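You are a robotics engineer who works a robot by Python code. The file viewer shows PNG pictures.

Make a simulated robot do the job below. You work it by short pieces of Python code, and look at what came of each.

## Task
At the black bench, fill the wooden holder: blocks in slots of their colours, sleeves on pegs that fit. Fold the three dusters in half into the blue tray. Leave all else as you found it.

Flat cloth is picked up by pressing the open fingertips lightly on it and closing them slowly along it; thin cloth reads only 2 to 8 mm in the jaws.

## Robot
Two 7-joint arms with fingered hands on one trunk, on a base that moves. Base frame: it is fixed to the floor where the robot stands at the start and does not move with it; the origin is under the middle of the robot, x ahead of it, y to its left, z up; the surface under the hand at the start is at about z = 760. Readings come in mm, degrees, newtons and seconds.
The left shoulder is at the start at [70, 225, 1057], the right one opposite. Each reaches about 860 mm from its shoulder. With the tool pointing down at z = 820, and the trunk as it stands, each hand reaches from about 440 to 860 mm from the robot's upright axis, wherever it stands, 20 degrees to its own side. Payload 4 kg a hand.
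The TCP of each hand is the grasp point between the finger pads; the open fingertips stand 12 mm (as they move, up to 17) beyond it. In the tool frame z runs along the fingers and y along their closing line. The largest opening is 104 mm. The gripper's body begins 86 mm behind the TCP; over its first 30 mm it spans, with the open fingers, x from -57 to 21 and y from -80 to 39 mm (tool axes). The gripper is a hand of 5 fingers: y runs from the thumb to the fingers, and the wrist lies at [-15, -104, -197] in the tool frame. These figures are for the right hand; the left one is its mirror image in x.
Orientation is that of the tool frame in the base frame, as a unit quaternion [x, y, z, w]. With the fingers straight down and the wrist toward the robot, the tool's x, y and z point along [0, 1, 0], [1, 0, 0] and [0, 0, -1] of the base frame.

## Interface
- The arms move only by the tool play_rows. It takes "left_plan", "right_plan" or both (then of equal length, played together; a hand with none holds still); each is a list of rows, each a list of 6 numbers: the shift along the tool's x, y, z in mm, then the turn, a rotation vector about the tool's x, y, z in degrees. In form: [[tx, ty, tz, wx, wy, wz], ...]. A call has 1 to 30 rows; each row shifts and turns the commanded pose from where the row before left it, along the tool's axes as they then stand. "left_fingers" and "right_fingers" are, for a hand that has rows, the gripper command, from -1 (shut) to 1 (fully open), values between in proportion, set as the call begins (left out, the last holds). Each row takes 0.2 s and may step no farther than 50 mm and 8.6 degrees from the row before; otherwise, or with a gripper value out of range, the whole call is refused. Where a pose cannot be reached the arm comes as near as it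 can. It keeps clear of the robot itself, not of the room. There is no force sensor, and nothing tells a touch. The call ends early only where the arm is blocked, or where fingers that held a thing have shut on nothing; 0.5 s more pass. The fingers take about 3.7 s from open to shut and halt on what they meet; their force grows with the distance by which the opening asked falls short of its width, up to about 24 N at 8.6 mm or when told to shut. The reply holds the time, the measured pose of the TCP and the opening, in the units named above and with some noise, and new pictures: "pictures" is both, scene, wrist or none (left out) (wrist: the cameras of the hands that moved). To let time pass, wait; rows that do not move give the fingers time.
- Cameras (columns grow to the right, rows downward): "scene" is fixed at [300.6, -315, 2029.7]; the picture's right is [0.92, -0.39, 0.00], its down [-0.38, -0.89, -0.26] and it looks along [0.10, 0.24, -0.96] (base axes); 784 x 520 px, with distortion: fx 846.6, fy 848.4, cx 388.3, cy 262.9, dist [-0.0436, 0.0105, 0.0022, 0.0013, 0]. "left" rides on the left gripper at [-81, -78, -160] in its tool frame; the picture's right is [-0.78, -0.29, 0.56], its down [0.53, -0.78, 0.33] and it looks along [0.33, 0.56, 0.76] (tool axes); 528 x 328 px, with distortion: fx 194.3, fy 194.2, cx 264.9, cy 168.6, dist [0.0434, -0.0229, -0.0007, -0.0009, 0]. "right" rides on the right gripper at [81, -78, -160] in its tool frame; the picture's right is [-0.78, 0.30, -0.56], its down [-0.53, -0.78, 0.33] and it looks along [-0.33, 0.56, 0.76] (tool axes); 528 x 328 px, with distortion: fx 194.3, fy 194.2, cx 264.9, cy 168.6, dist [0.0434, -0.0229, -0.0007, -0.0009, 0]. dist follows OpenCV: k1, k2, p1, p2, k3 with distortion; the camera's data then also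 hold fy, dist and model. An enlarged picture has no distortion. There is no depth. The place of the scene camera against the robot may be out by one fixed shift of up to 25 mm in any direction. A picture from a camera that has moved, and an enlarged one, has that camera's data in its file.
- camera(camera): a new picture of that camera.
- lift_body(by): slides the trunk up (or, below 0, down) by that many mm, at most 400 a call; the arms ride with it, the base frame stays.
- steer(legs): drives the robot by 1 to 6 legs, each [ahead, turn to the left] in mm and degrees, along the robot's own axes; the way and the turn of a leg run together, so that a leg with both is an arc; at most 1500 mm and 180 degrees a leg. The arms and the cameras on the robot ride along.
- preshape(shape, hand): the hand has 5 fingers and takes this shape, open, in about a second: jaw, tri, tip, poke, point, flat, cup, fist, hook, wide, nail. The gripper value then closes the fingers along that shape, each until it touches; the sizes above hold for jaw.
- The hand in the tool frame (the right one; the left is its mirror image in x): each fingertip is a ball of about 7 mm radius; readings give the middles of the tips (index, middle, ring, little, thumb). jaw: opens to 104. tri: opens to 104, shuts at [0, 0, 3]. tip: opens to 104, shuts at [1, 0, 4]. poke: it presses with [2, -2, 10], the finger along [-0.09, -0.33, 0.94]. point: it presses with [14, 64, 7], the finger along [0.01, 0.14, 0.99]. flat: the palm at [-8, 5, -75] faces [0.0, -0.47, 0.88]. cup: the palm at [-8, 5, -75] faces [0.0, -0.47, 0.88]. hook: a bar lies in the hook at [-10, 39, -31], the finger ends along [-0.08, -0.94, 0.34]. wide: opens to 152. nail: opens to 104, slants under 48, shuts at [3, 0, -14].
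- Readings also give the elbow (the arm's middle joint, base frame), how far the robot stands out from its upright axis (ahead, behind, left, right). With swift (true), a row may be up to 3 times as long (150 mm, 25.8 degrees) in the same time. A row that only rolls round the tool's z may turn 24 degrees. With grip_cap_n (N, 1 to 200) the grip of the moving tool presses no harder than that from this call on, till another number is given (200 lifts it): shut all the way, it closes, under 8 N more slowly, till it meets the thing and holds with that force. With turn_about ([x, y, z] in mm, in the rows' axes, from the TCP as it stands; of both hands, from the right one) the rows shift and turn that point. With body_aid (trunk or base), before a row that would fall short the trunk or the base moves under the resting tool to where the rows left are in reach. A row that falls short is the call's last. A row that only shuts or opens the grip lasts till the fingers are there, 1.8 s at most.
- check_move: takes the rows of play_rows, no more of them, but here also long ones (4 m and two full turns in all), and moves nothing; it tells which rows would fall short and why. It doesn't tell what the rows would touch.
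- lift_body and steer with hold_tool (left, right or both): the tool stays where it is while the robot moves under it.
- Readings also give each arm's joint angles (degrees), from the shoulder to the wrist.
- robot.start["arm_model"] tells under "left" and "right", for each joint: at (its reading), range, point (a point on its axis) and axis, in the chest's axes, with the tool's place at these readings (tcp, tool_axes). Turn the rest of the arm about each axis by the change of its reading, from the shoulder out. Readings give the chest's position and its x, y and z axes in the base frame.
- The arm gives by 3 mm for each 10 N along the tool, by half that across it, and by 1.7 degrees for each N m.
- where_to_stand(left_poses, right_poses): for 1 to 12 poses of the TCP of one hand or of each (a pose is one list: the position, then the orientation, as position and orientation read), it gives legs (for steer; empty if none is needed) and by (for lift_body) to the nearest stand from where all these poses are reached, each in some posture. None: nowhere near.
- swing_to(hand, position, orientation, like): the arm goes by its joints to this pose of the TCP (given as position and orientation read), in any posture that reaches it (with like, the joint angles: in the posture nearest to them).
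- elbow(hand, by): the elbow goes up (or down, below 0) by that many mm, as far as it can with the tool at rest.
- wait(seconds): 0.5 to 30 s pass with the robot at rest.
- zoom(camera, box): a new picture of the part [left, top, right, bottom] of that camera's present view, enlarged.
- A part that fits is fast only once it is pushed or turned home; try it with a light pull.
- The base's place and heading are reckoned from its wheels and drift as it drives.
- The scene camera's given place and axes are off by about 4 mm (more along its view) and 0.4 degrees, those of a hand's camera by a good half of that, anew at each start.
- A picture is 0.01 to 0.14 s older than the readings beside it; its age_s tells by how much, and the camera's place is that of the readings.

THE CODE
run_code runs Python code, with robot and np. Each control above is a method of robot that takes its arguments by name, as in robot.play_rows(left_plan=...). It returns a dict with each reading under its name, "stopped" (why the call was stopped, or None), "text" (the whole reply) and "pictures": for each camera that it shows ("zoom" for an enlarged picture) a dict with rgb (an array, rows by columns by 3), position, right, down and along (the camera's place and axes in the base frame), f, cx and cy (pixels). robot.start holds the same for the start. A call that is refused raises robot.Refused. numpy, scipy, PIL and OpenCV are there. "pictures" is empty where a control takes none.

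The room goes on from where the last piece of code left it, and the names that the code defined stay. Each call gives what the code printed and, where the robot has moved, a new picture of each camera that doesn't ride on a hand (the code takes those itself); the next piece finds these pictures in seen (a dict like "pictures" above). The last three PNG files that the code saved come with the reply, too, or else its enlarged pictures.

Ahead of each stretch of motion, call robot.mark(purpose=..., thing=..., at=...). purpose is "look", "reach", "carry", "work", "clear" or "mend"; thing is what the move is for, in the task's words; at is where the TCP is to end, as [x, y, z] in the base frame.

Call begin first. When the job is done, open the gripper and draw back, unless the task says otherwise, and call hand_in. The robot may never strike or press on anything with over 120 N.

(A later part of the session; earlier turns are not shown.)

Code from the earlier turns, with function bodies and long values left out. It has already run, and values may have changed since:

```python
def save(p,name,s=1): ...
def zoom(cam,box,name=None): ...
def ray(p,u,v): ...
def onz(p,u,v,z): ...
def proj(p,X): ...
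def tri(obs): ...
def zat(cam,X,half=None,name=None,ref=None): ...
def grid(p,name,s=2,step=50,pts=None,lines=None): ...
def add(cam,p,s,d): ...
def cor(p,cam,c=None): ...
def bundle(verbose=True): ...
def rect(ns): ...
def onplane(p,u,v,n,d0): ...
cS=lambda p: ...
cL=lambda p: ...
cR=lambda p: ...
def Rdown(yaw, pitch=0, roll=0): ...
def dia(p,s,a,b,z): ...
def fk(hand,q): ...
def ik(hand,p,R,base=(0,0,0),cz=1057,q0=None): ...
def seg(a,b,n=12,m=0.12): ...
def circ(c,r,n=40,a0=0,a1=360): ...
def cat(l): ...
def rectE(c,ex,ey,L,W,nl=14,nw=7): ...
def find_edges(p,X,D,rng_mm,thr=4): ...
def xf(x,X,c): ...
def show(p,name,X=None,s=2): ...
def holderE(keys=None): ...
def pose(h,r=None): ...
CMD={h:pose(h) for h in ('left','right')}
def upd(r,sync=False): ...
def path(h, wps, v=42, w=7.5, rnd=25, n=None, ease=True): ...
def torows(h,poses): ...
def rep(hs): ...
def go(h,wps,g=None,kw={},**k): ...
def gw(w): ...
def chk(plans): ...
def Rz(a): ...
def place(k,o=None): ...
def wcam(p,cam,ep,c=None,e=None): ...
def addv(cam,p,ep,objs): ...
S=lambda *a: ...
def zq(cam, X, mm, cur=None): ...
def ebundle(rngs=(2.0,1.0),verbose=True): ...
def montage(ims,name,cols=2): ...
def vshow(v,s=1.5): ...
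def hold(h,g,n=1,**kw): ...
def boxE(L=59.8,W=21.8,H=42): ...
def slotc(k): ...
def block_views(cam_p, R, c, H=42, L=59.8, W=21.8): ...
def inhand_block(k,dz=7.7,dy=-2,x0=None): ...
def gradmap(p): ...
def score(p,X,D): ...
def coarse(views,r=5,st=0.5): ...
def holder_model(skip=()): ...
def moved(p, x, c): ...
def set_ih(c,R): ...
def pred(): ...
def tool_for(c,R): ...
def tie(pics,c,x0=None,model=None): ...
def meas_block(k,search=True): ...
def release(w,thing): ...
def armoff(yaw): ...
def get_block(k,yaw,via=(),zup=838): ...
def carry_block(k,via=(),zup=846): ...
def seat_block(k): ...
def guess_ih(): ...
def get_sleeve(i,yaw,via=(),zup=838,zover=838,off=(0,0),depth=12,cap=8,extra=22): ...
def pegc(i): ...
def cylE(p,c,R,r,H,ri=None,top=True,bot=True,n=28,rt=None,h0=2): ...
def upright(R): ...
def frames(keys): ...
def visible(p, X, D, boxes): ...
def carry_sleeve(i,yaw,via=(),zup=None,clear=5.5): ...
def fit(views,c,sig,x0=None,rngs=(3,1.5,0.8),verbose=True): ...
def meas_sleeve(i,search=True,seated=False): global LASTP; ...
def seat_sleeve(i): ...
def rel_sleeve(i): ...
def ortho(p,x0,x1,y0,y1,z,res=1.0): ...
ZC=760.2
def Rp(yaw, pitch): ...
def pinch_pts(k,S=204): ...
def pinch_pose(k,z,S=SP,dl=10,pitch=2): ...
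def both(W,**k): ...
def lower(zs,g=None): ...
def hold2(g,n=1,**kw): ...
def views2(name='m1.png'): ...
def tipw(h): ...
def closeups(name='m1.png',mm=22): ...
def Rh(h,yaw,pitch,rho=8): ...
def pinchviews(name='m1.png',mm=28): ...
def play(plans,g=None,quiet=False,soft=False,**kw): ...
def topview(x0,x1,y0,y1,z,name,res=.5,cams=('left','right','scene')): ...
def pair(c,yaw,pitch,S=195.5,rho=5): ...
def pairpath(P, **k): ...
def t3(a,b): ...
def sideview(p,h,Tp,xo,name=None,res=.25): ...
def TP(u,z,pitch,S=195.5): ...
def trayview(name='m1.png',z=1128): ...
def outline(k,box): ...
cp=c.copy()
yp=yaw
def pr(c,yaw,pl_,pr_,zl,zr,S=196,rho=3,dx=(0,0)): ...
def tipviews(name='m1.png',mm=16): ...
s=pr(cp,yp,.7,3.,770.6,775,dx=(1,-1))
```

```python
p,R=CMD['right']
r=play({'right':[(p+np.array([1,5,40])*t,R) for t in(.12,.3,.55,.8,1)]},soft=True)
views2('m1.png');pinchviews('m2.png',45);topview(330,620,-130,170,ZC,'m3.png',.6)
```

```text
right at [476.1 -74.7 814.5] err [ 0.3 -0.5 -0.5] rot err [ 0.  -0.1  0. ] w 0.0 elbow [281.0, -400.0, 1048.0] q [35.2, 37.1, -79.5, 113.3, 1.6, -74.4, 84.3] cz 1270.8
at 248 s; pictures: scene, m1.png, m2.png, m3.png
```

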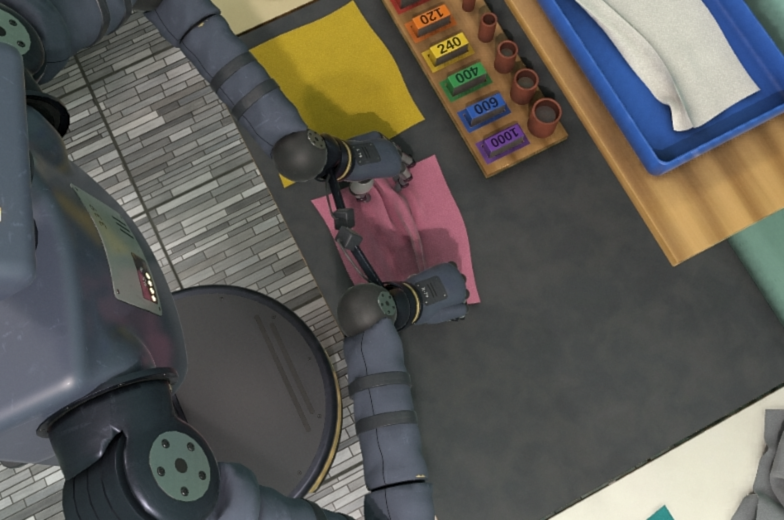

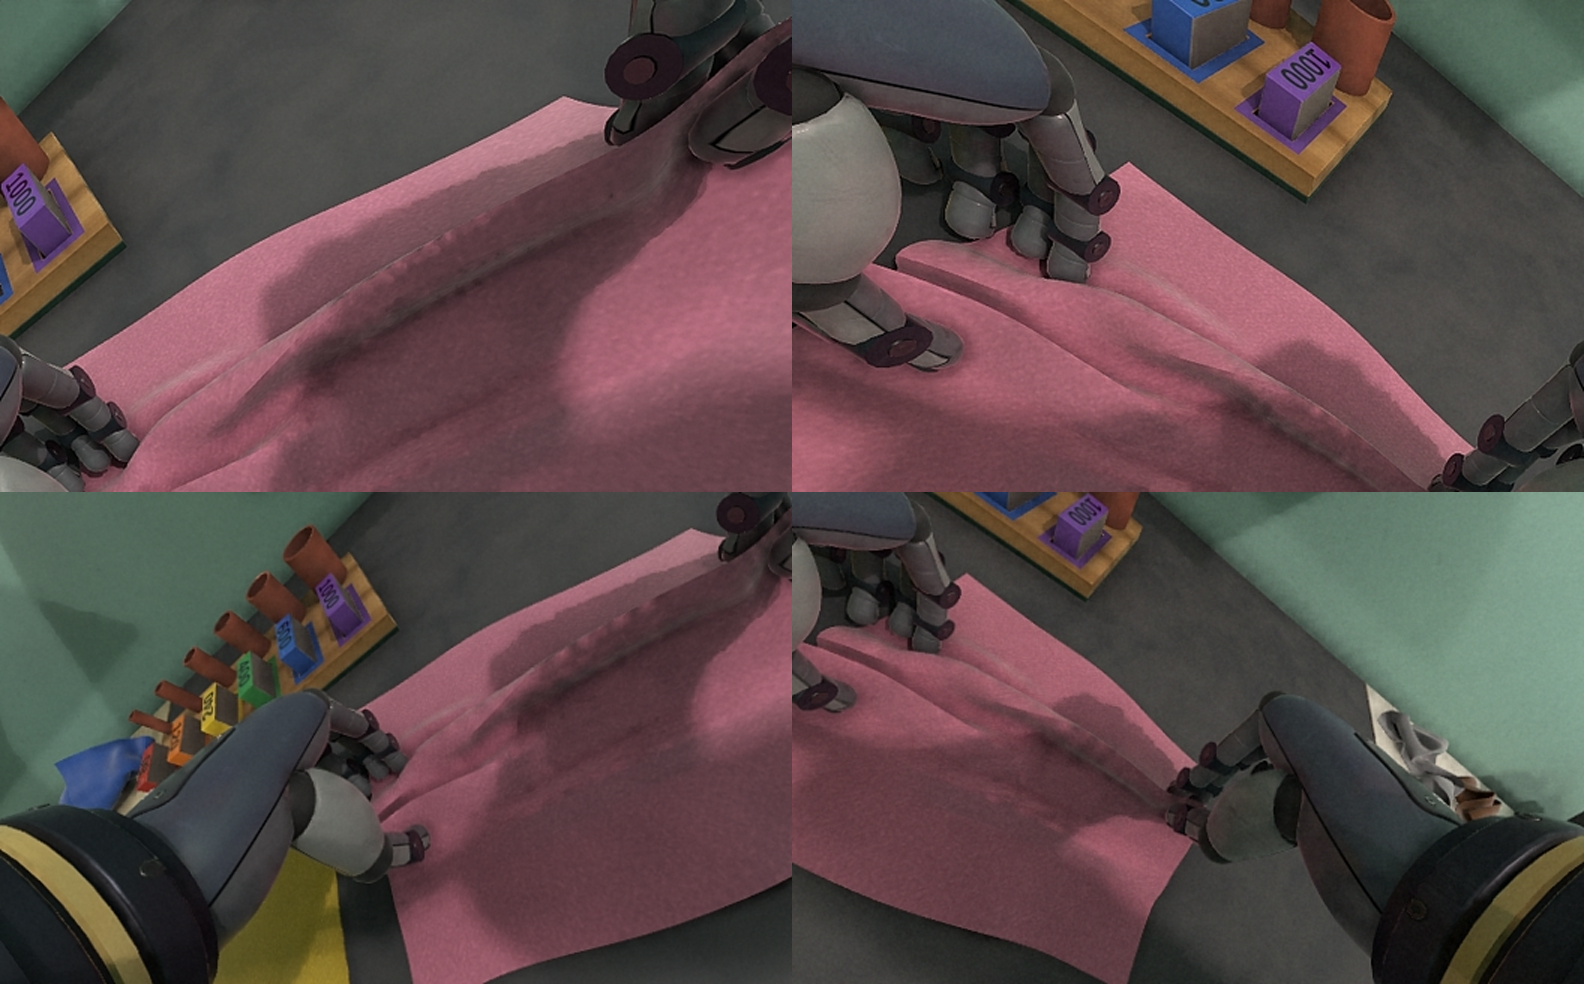

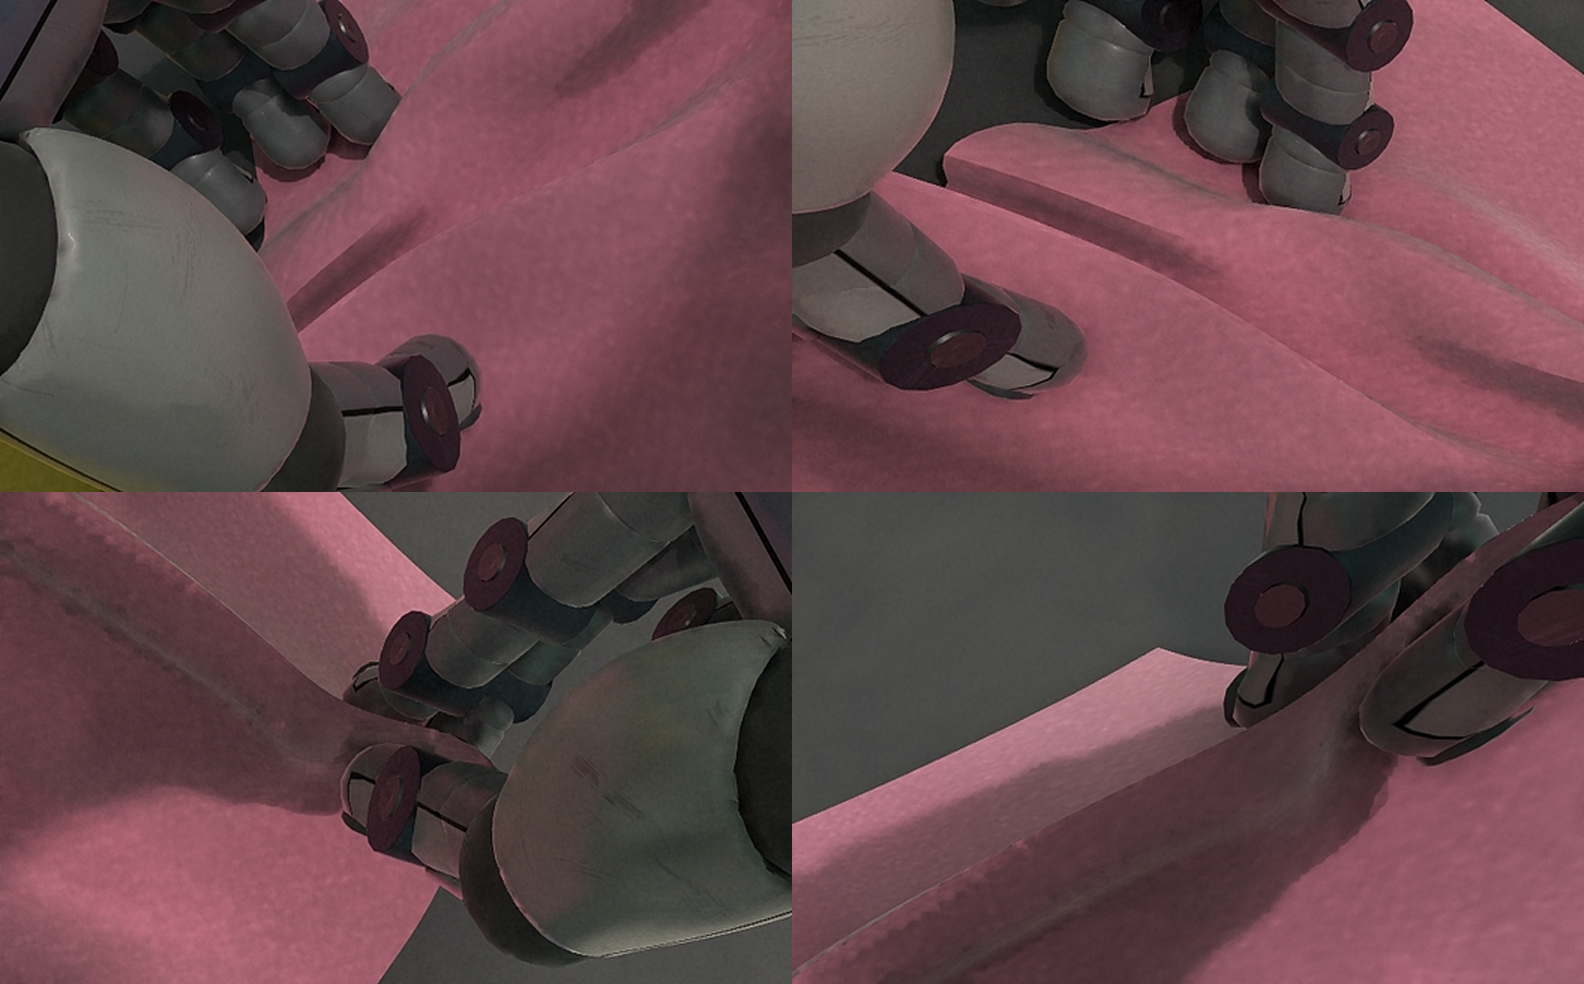

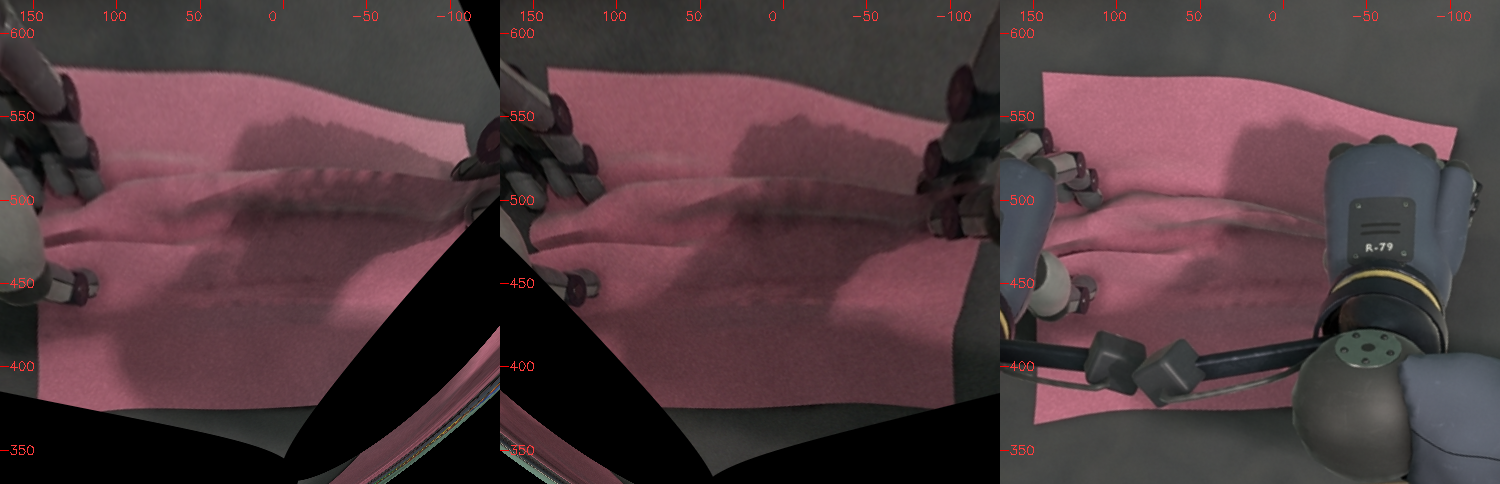

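```python
p,R=CMD['right']
r=play({'right':[(p+np.array([-3,9,35])*t,R) for t in(.15,.45,.8,1)]},soft=True)
views2('m1.png');pinchviews('m2.png',45);topview(330,620,-130,170,ZC,'m3.png',.6)
```

```text
right at [472.5 -65.1 850.2] err [-0.3  0.1  0.2] rot err [ 0.2 -0.1  0. ] w 0.0 elbow [292.0, -397.0, 1055.0] q [37.8, 36.6, -78.7, 118.3, 4.8, -80.3, 83.3] cz 1271.0
at 249 s; pictures: scene, m1.png, m2.png, m3.png
```

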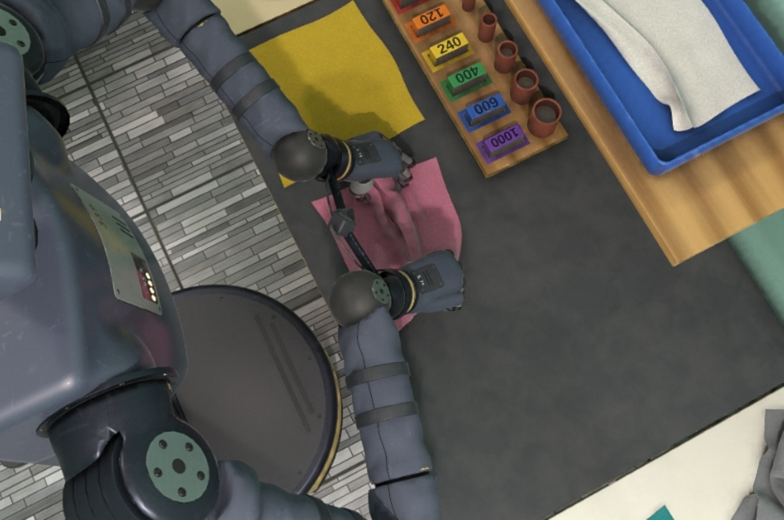

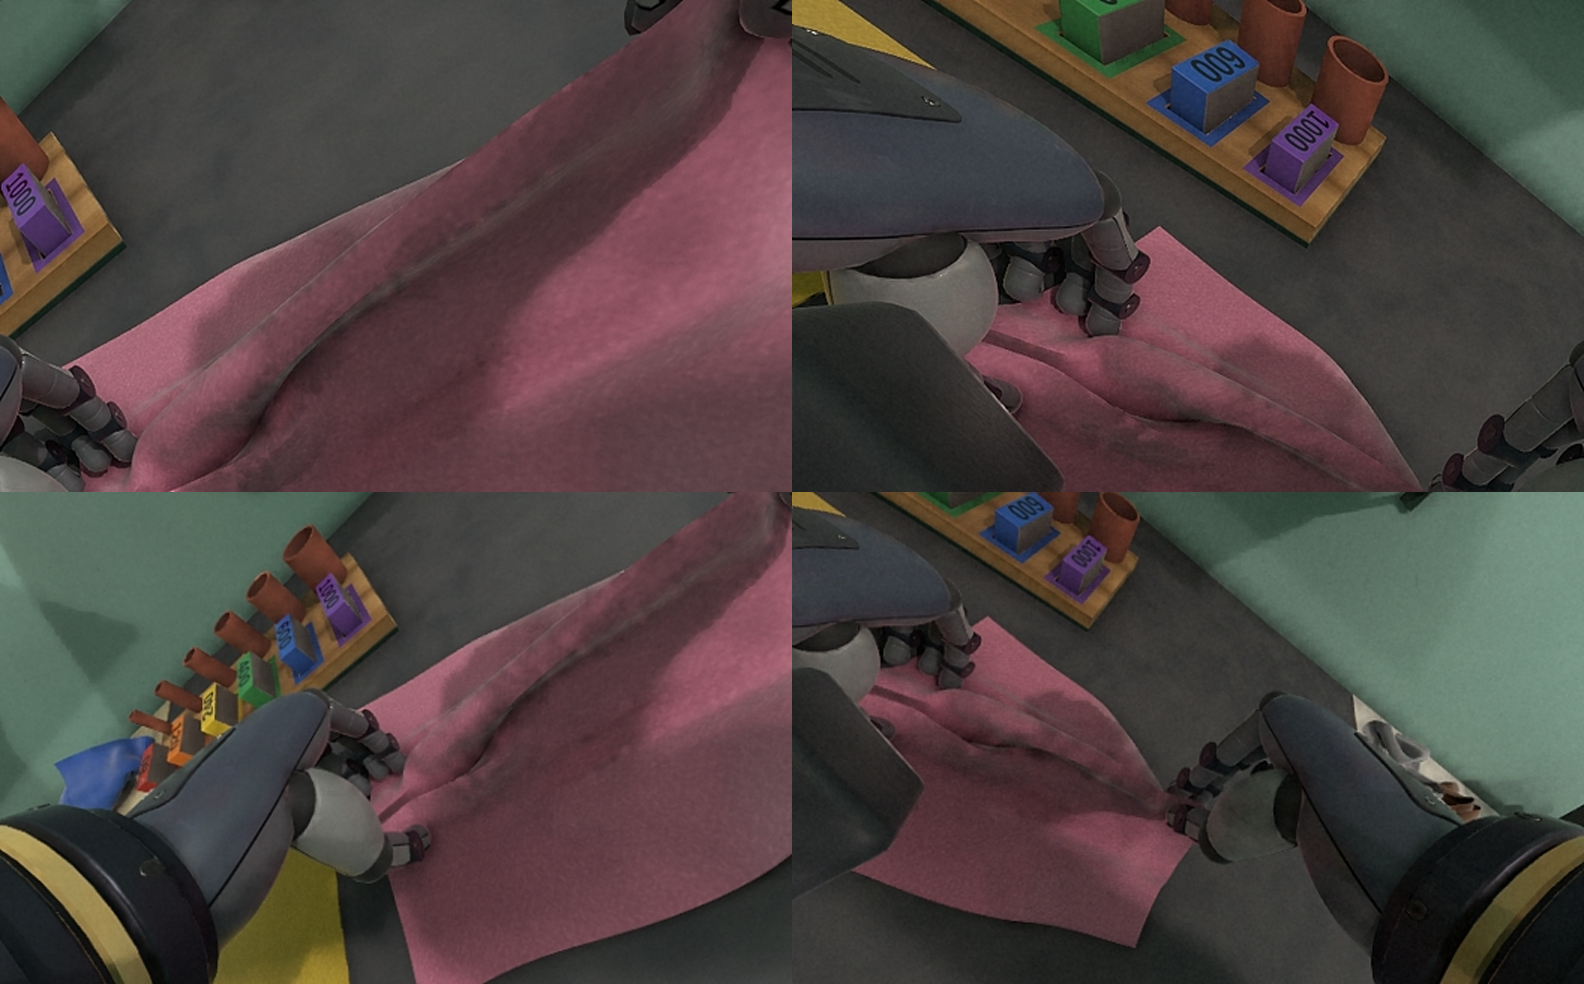

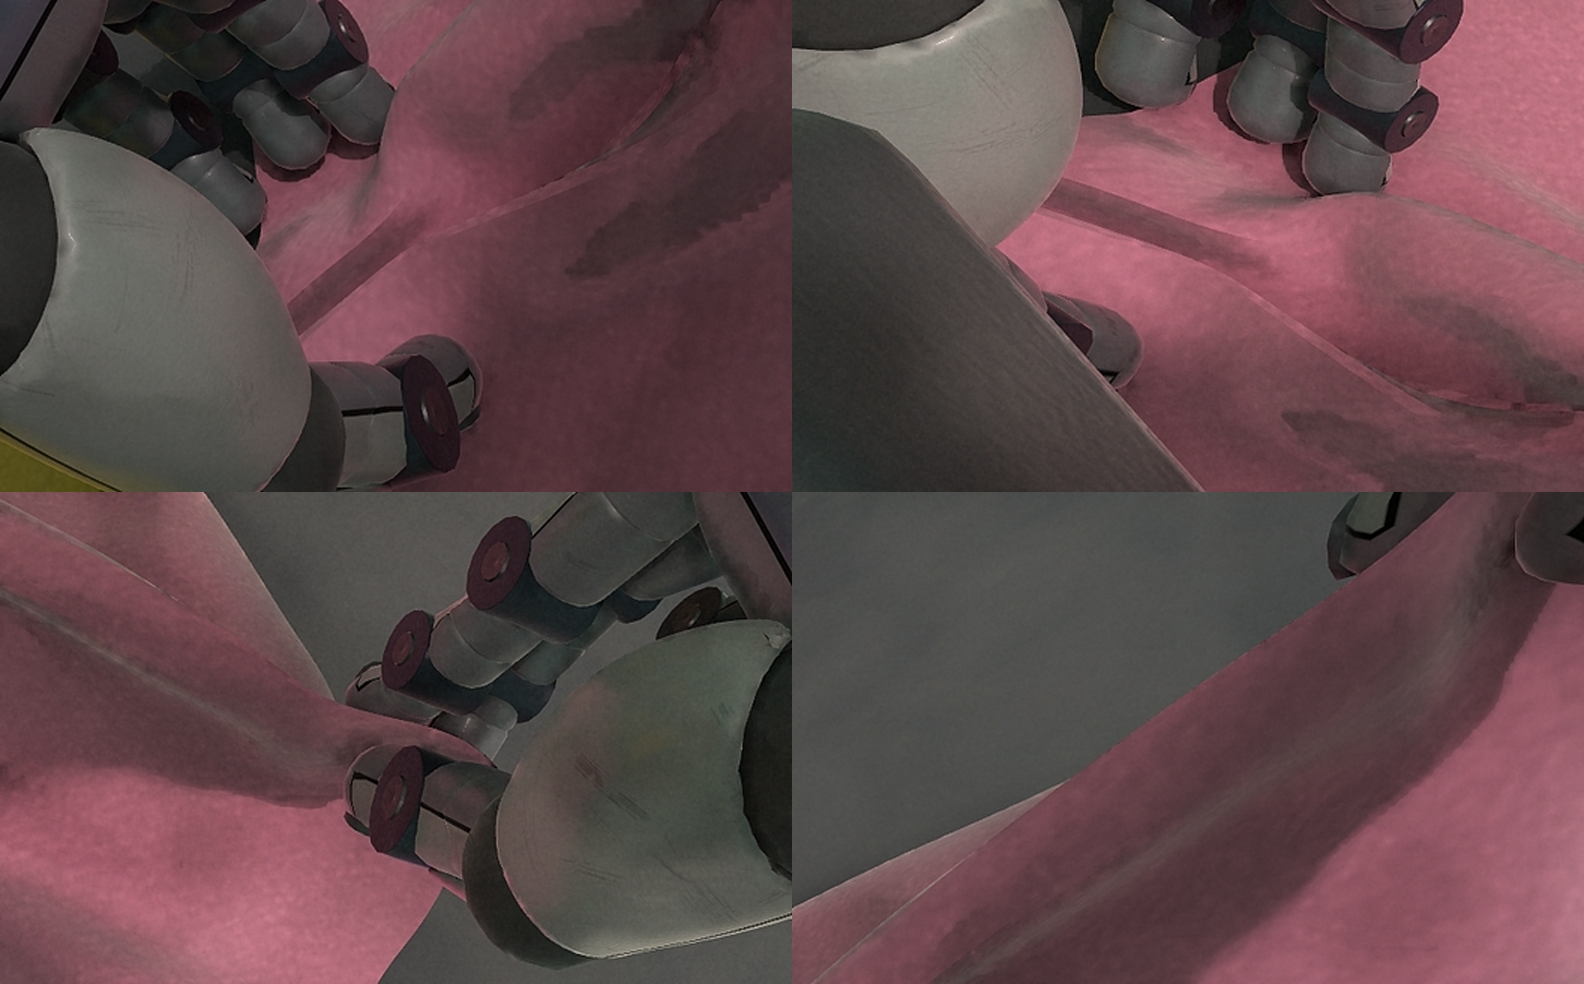

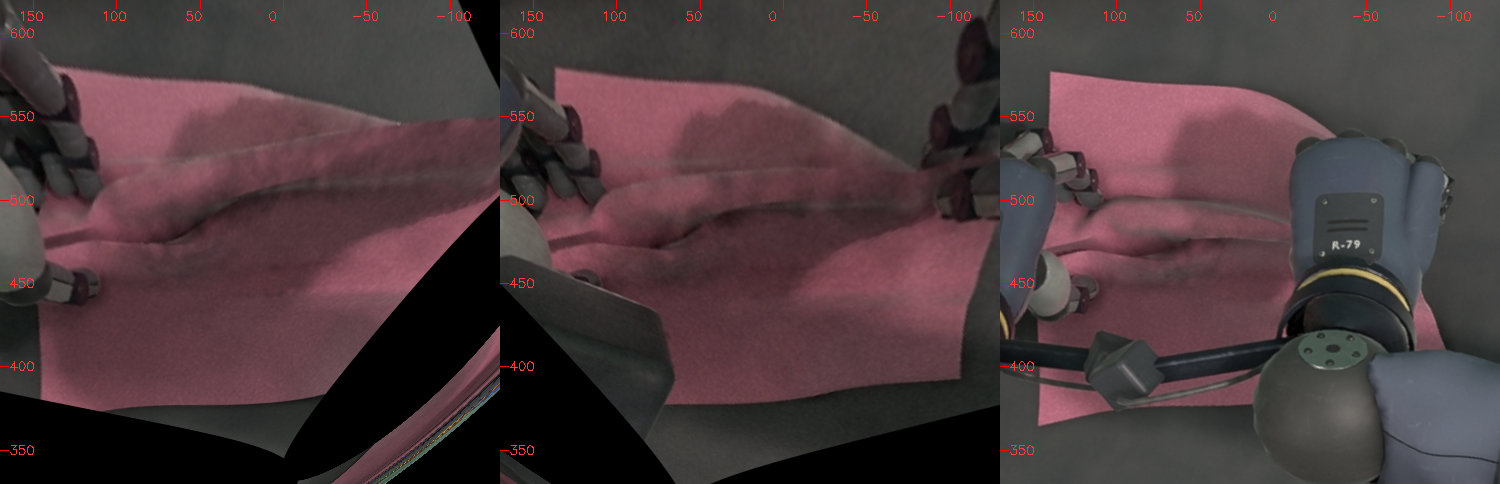

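```python
robot.mark(purpose='mend',thing='pink duster',at=[473,115,771])
p,R=CMD['right'];s=pr(cp,yp,.7,3.,770.8,775,dx=(2,-1))
pl={'right':[(p+np.array([2,-8,-38])*t,R) for t in(.1,.25,.45,.65,.8,.92,1,1)],'left':[s['left']]*8}
r=play(pl,{'left':gw(84),'right':-1},soft=True)
print(tipw('left').round(1))
views2('m1.png');pinchviews('m2.png',55);topview(330,620,-130,170,ZC,'m3.png',.6)
```

```text
right at [475.  -73.6 812. ] err [ 0.2 -0.4  0. ] rot err [ 0.2 -0.1  0. ] w 0.0 elbow [280.0, -399.0, 1047.0] q [34.8, 36.8, -79.5, 112.9, 1.3, -74.2, 84.3] cz 1271.0
left at [472.6 116.6 772.7] err [-0.3 -0.1  1.9] rot err [-0.   0.  -0.1] w 82.7 elbow [263.0, 416.0, 1066.0] q [41.9, 37.0, -89.9, 105.4, 4.7, -65.2, 88.8] cz 1271.0
[[516.9 111.5 768.3]
 [520.7 128.8 769. ]
 [516.  144.8 771.8]
 [513.1 159.8 783.9]
 [428.3 115.5 768.5]]
at 251 s; pictures: scene, m1.png, m2.png, m3.png
```

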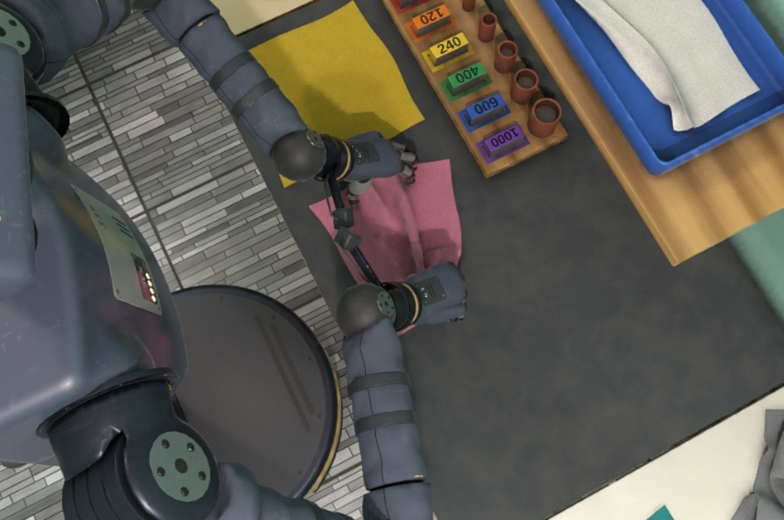

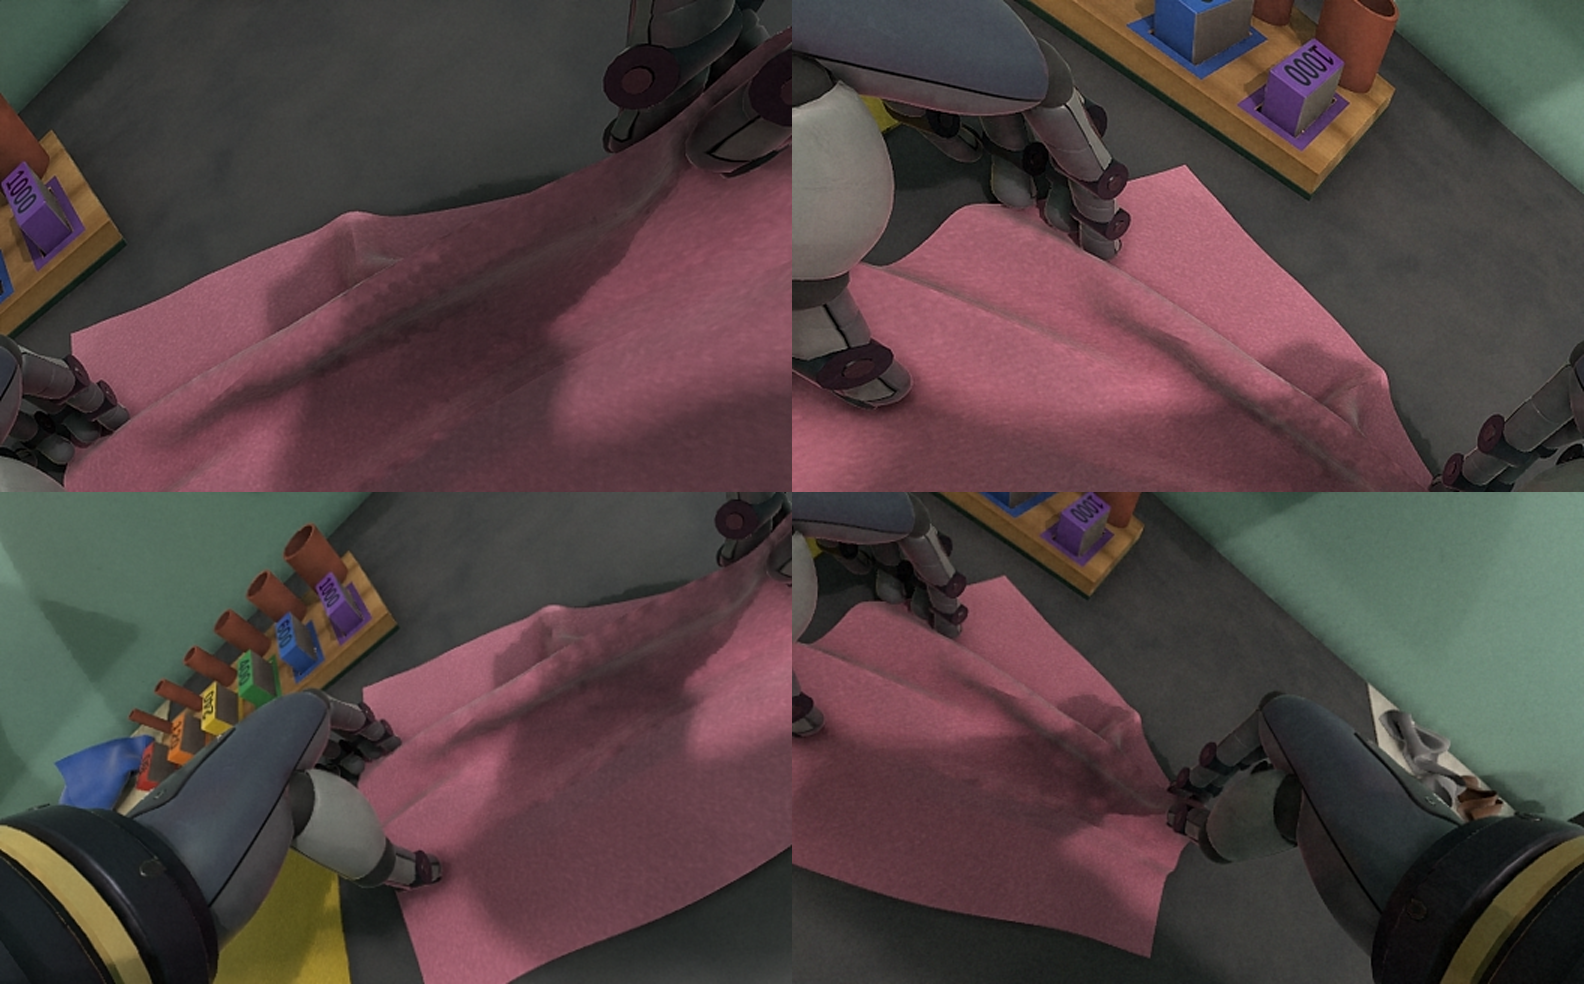

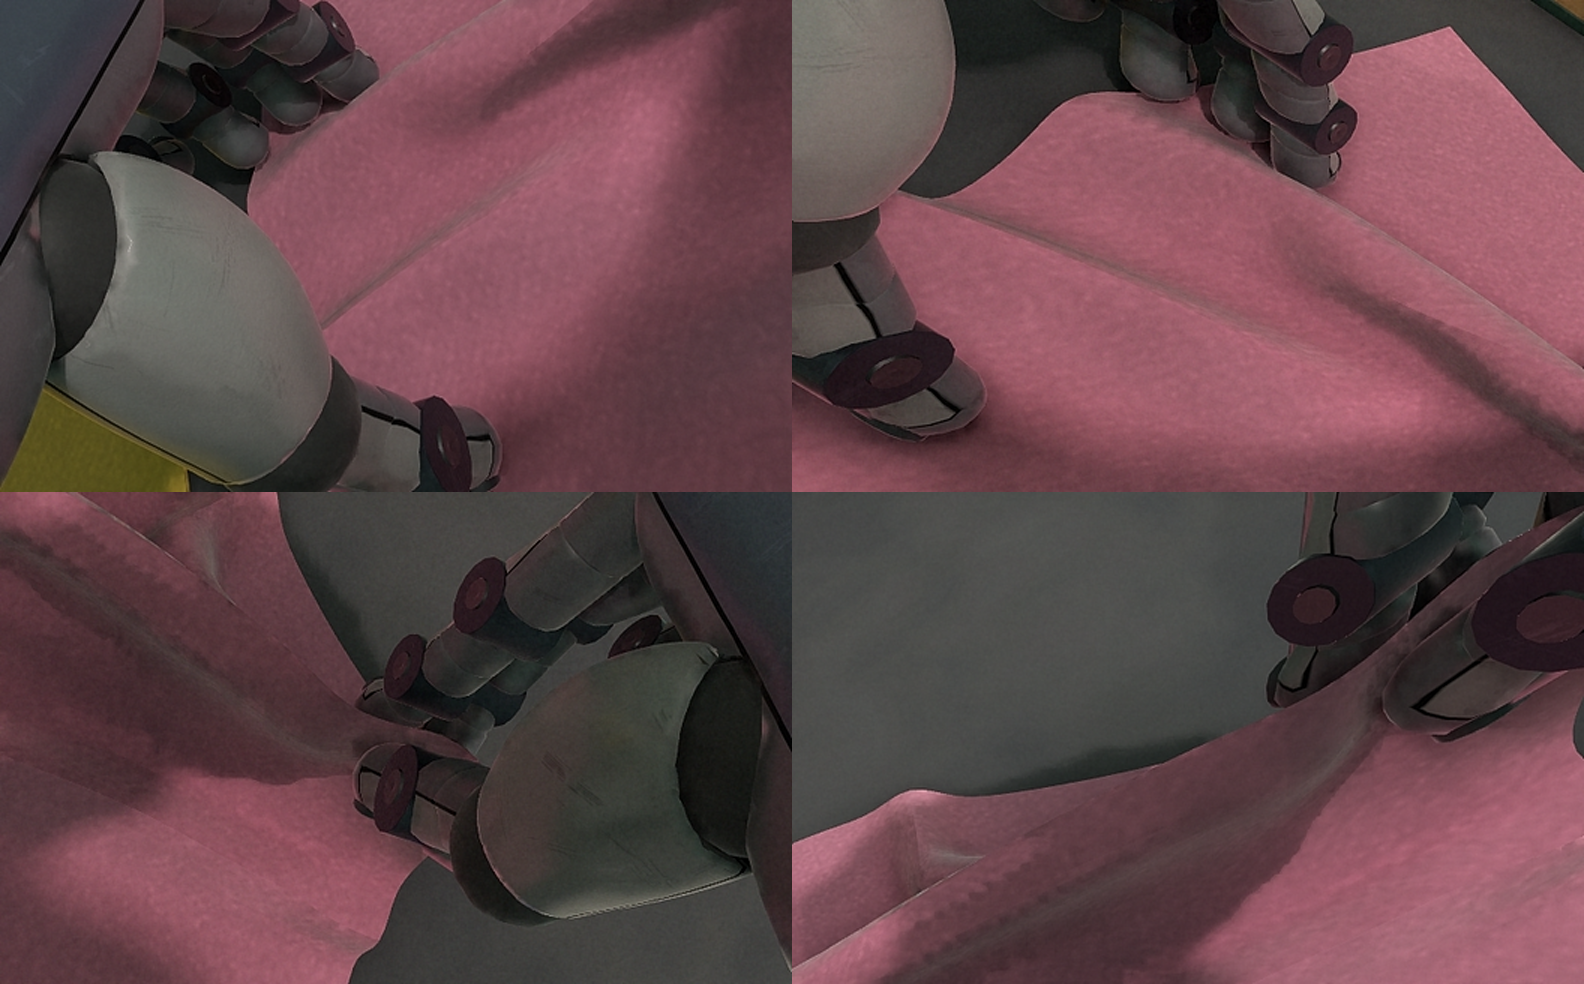

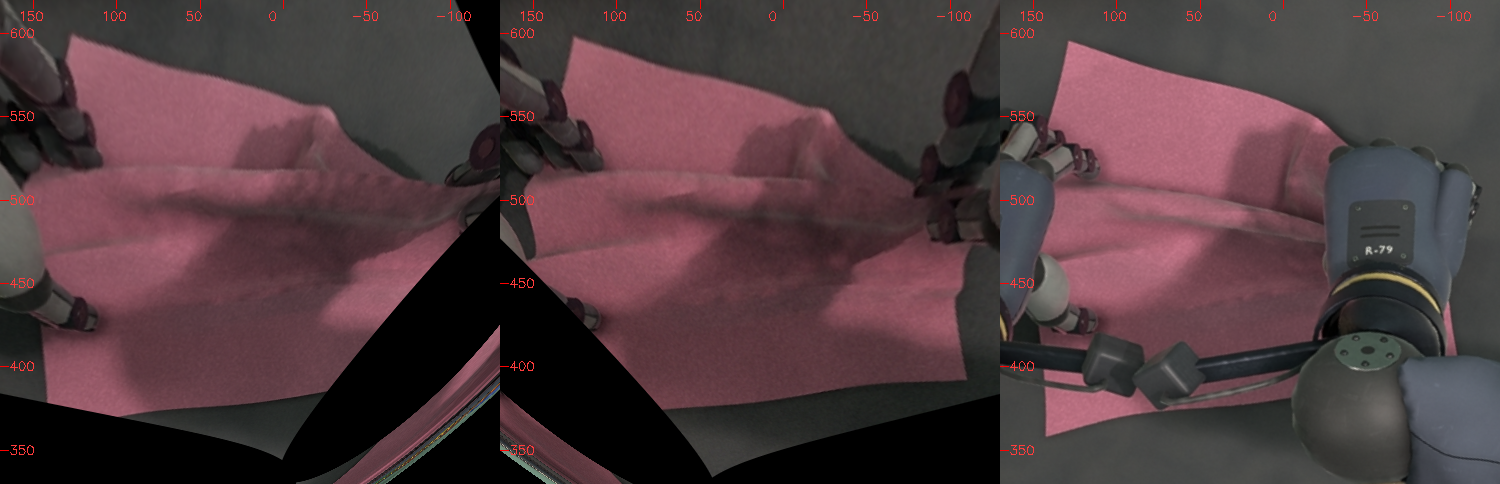

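```python
p,R=CMD['right']
pl={'right':[(p+np.array([-12,0,0])*t,R) for t in(.1,.3,.55,.8,1)],'left':[pr(cp,yp,1.3,3.,770.8,775,dx=(2-18*t,-1))['left'] for t in(.1,.3,.55,.8,1)]}
r=play(pl,soft=True)
print(tipw('left').round(1))
pinchviews('m2.png',55);topview(330,620,-130,170,ZC,'m3.png',.6)
```

```text
right at [463.5 -73.1 812. ] err [0.7 0.1 0. ] rot err [ 0.2 -0.1  0. ] w 0.0 elbow [278.0, -401.0, 1047.0] q [34.6, 37.2, -80.9, 114.6, 0.1, -75.4, 85.8] cz 1271.0
left at [456.5 116.6 773.2] err [ 1.6 -0.1  2.4] rot err [-0.2  0.1  0. ] w 74.5 elbow [253.0, 420.0, 1062.0] q [40.0, 38.0, -90.1, 108.1, 1.9, -66.8, 90.2] cz 1271.0
[[500.2 111.5 770.4]
 [501.3 128.8 769.8]
 [495.1 144.8 772.4]
 [496.2 161.1 783.2]
 [416.4 115.1 768.7]]
at 252 s; pictures: scene, m2.png, m3.png
```

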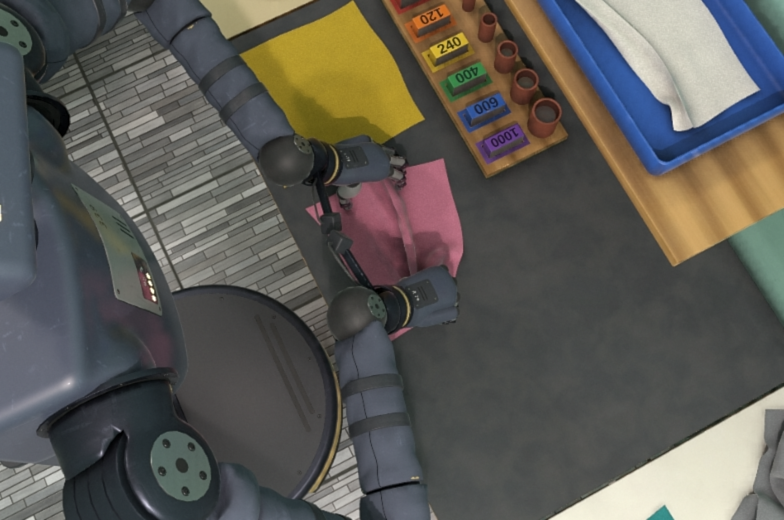

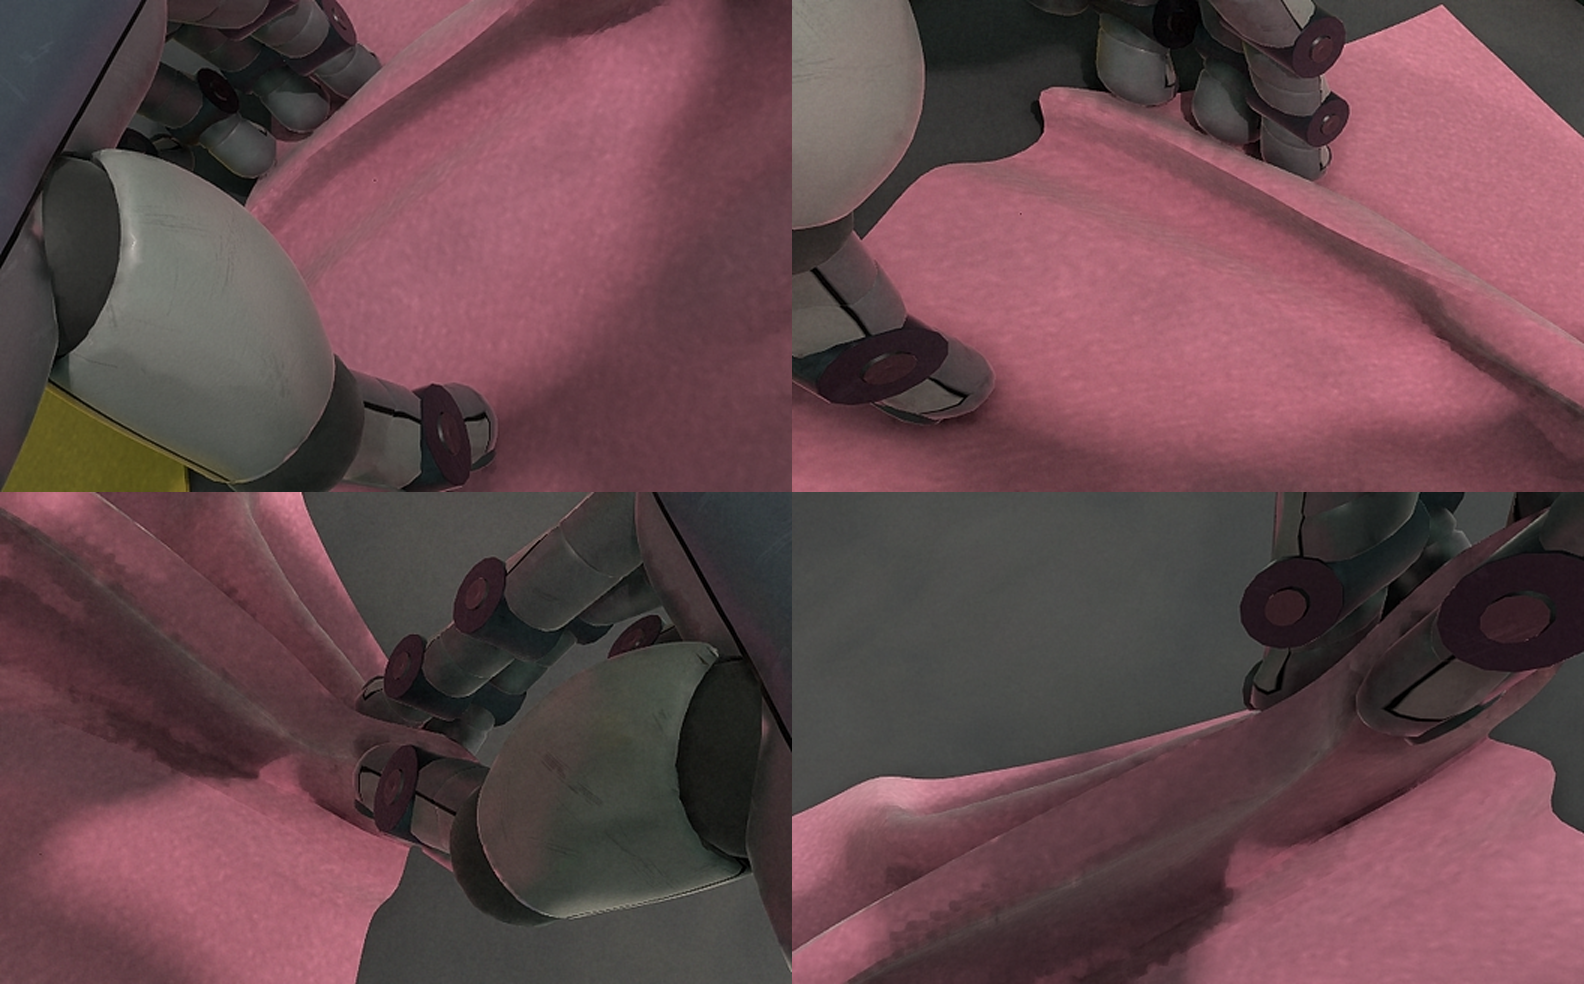

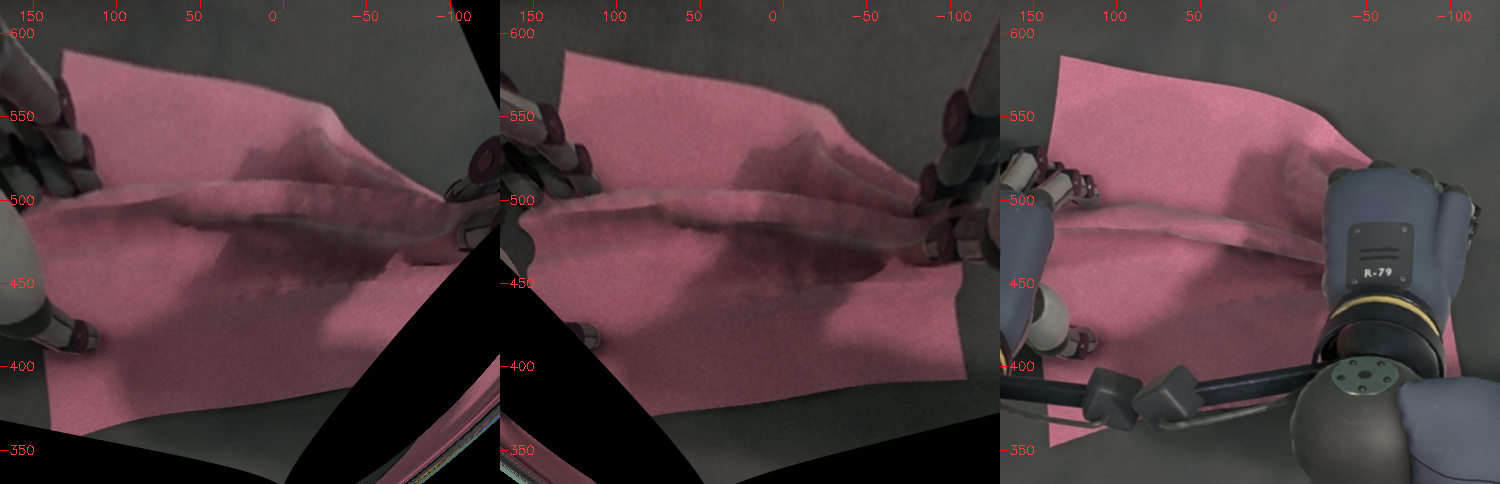

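```python
robot.mark(purpose='work',thing='pink duster',at=[457,116,774])
s=pr(cp,yp,-.8,3.,773.7,775,dx=(-15,-1))
r=play({'left':[s['left']]*4},gw(42),soft=True)
print(tipw('left').round(1))
pinchviews('m2.png',45);topview(330,620,-130,170,ZC,'m3.png',.6)
```

```text
STOPPED stopped in row 4 (left hand): the held thing left the tool; the commanded pose is now the measured one
left at [455.2 116.7 774. ] err [-0.7  0.   0.3] rot err [0.2 0.1 0.1] w 40.3 elbow [257.0, 419.0, 1064.0] q [40.8, 37.8, -89.8, 108.0, 5.3, -67.3, 88.6] cz 1271.0
[[482.8 111.1 769.9]
 [483.7 128.5 768.8]
 [483.8 144.7 771. ]
 [484.8 161.5 783.4]
 [425.9 115.7 771.5]]
at 253 s; pictures: scene, m2.png, m3.png
```

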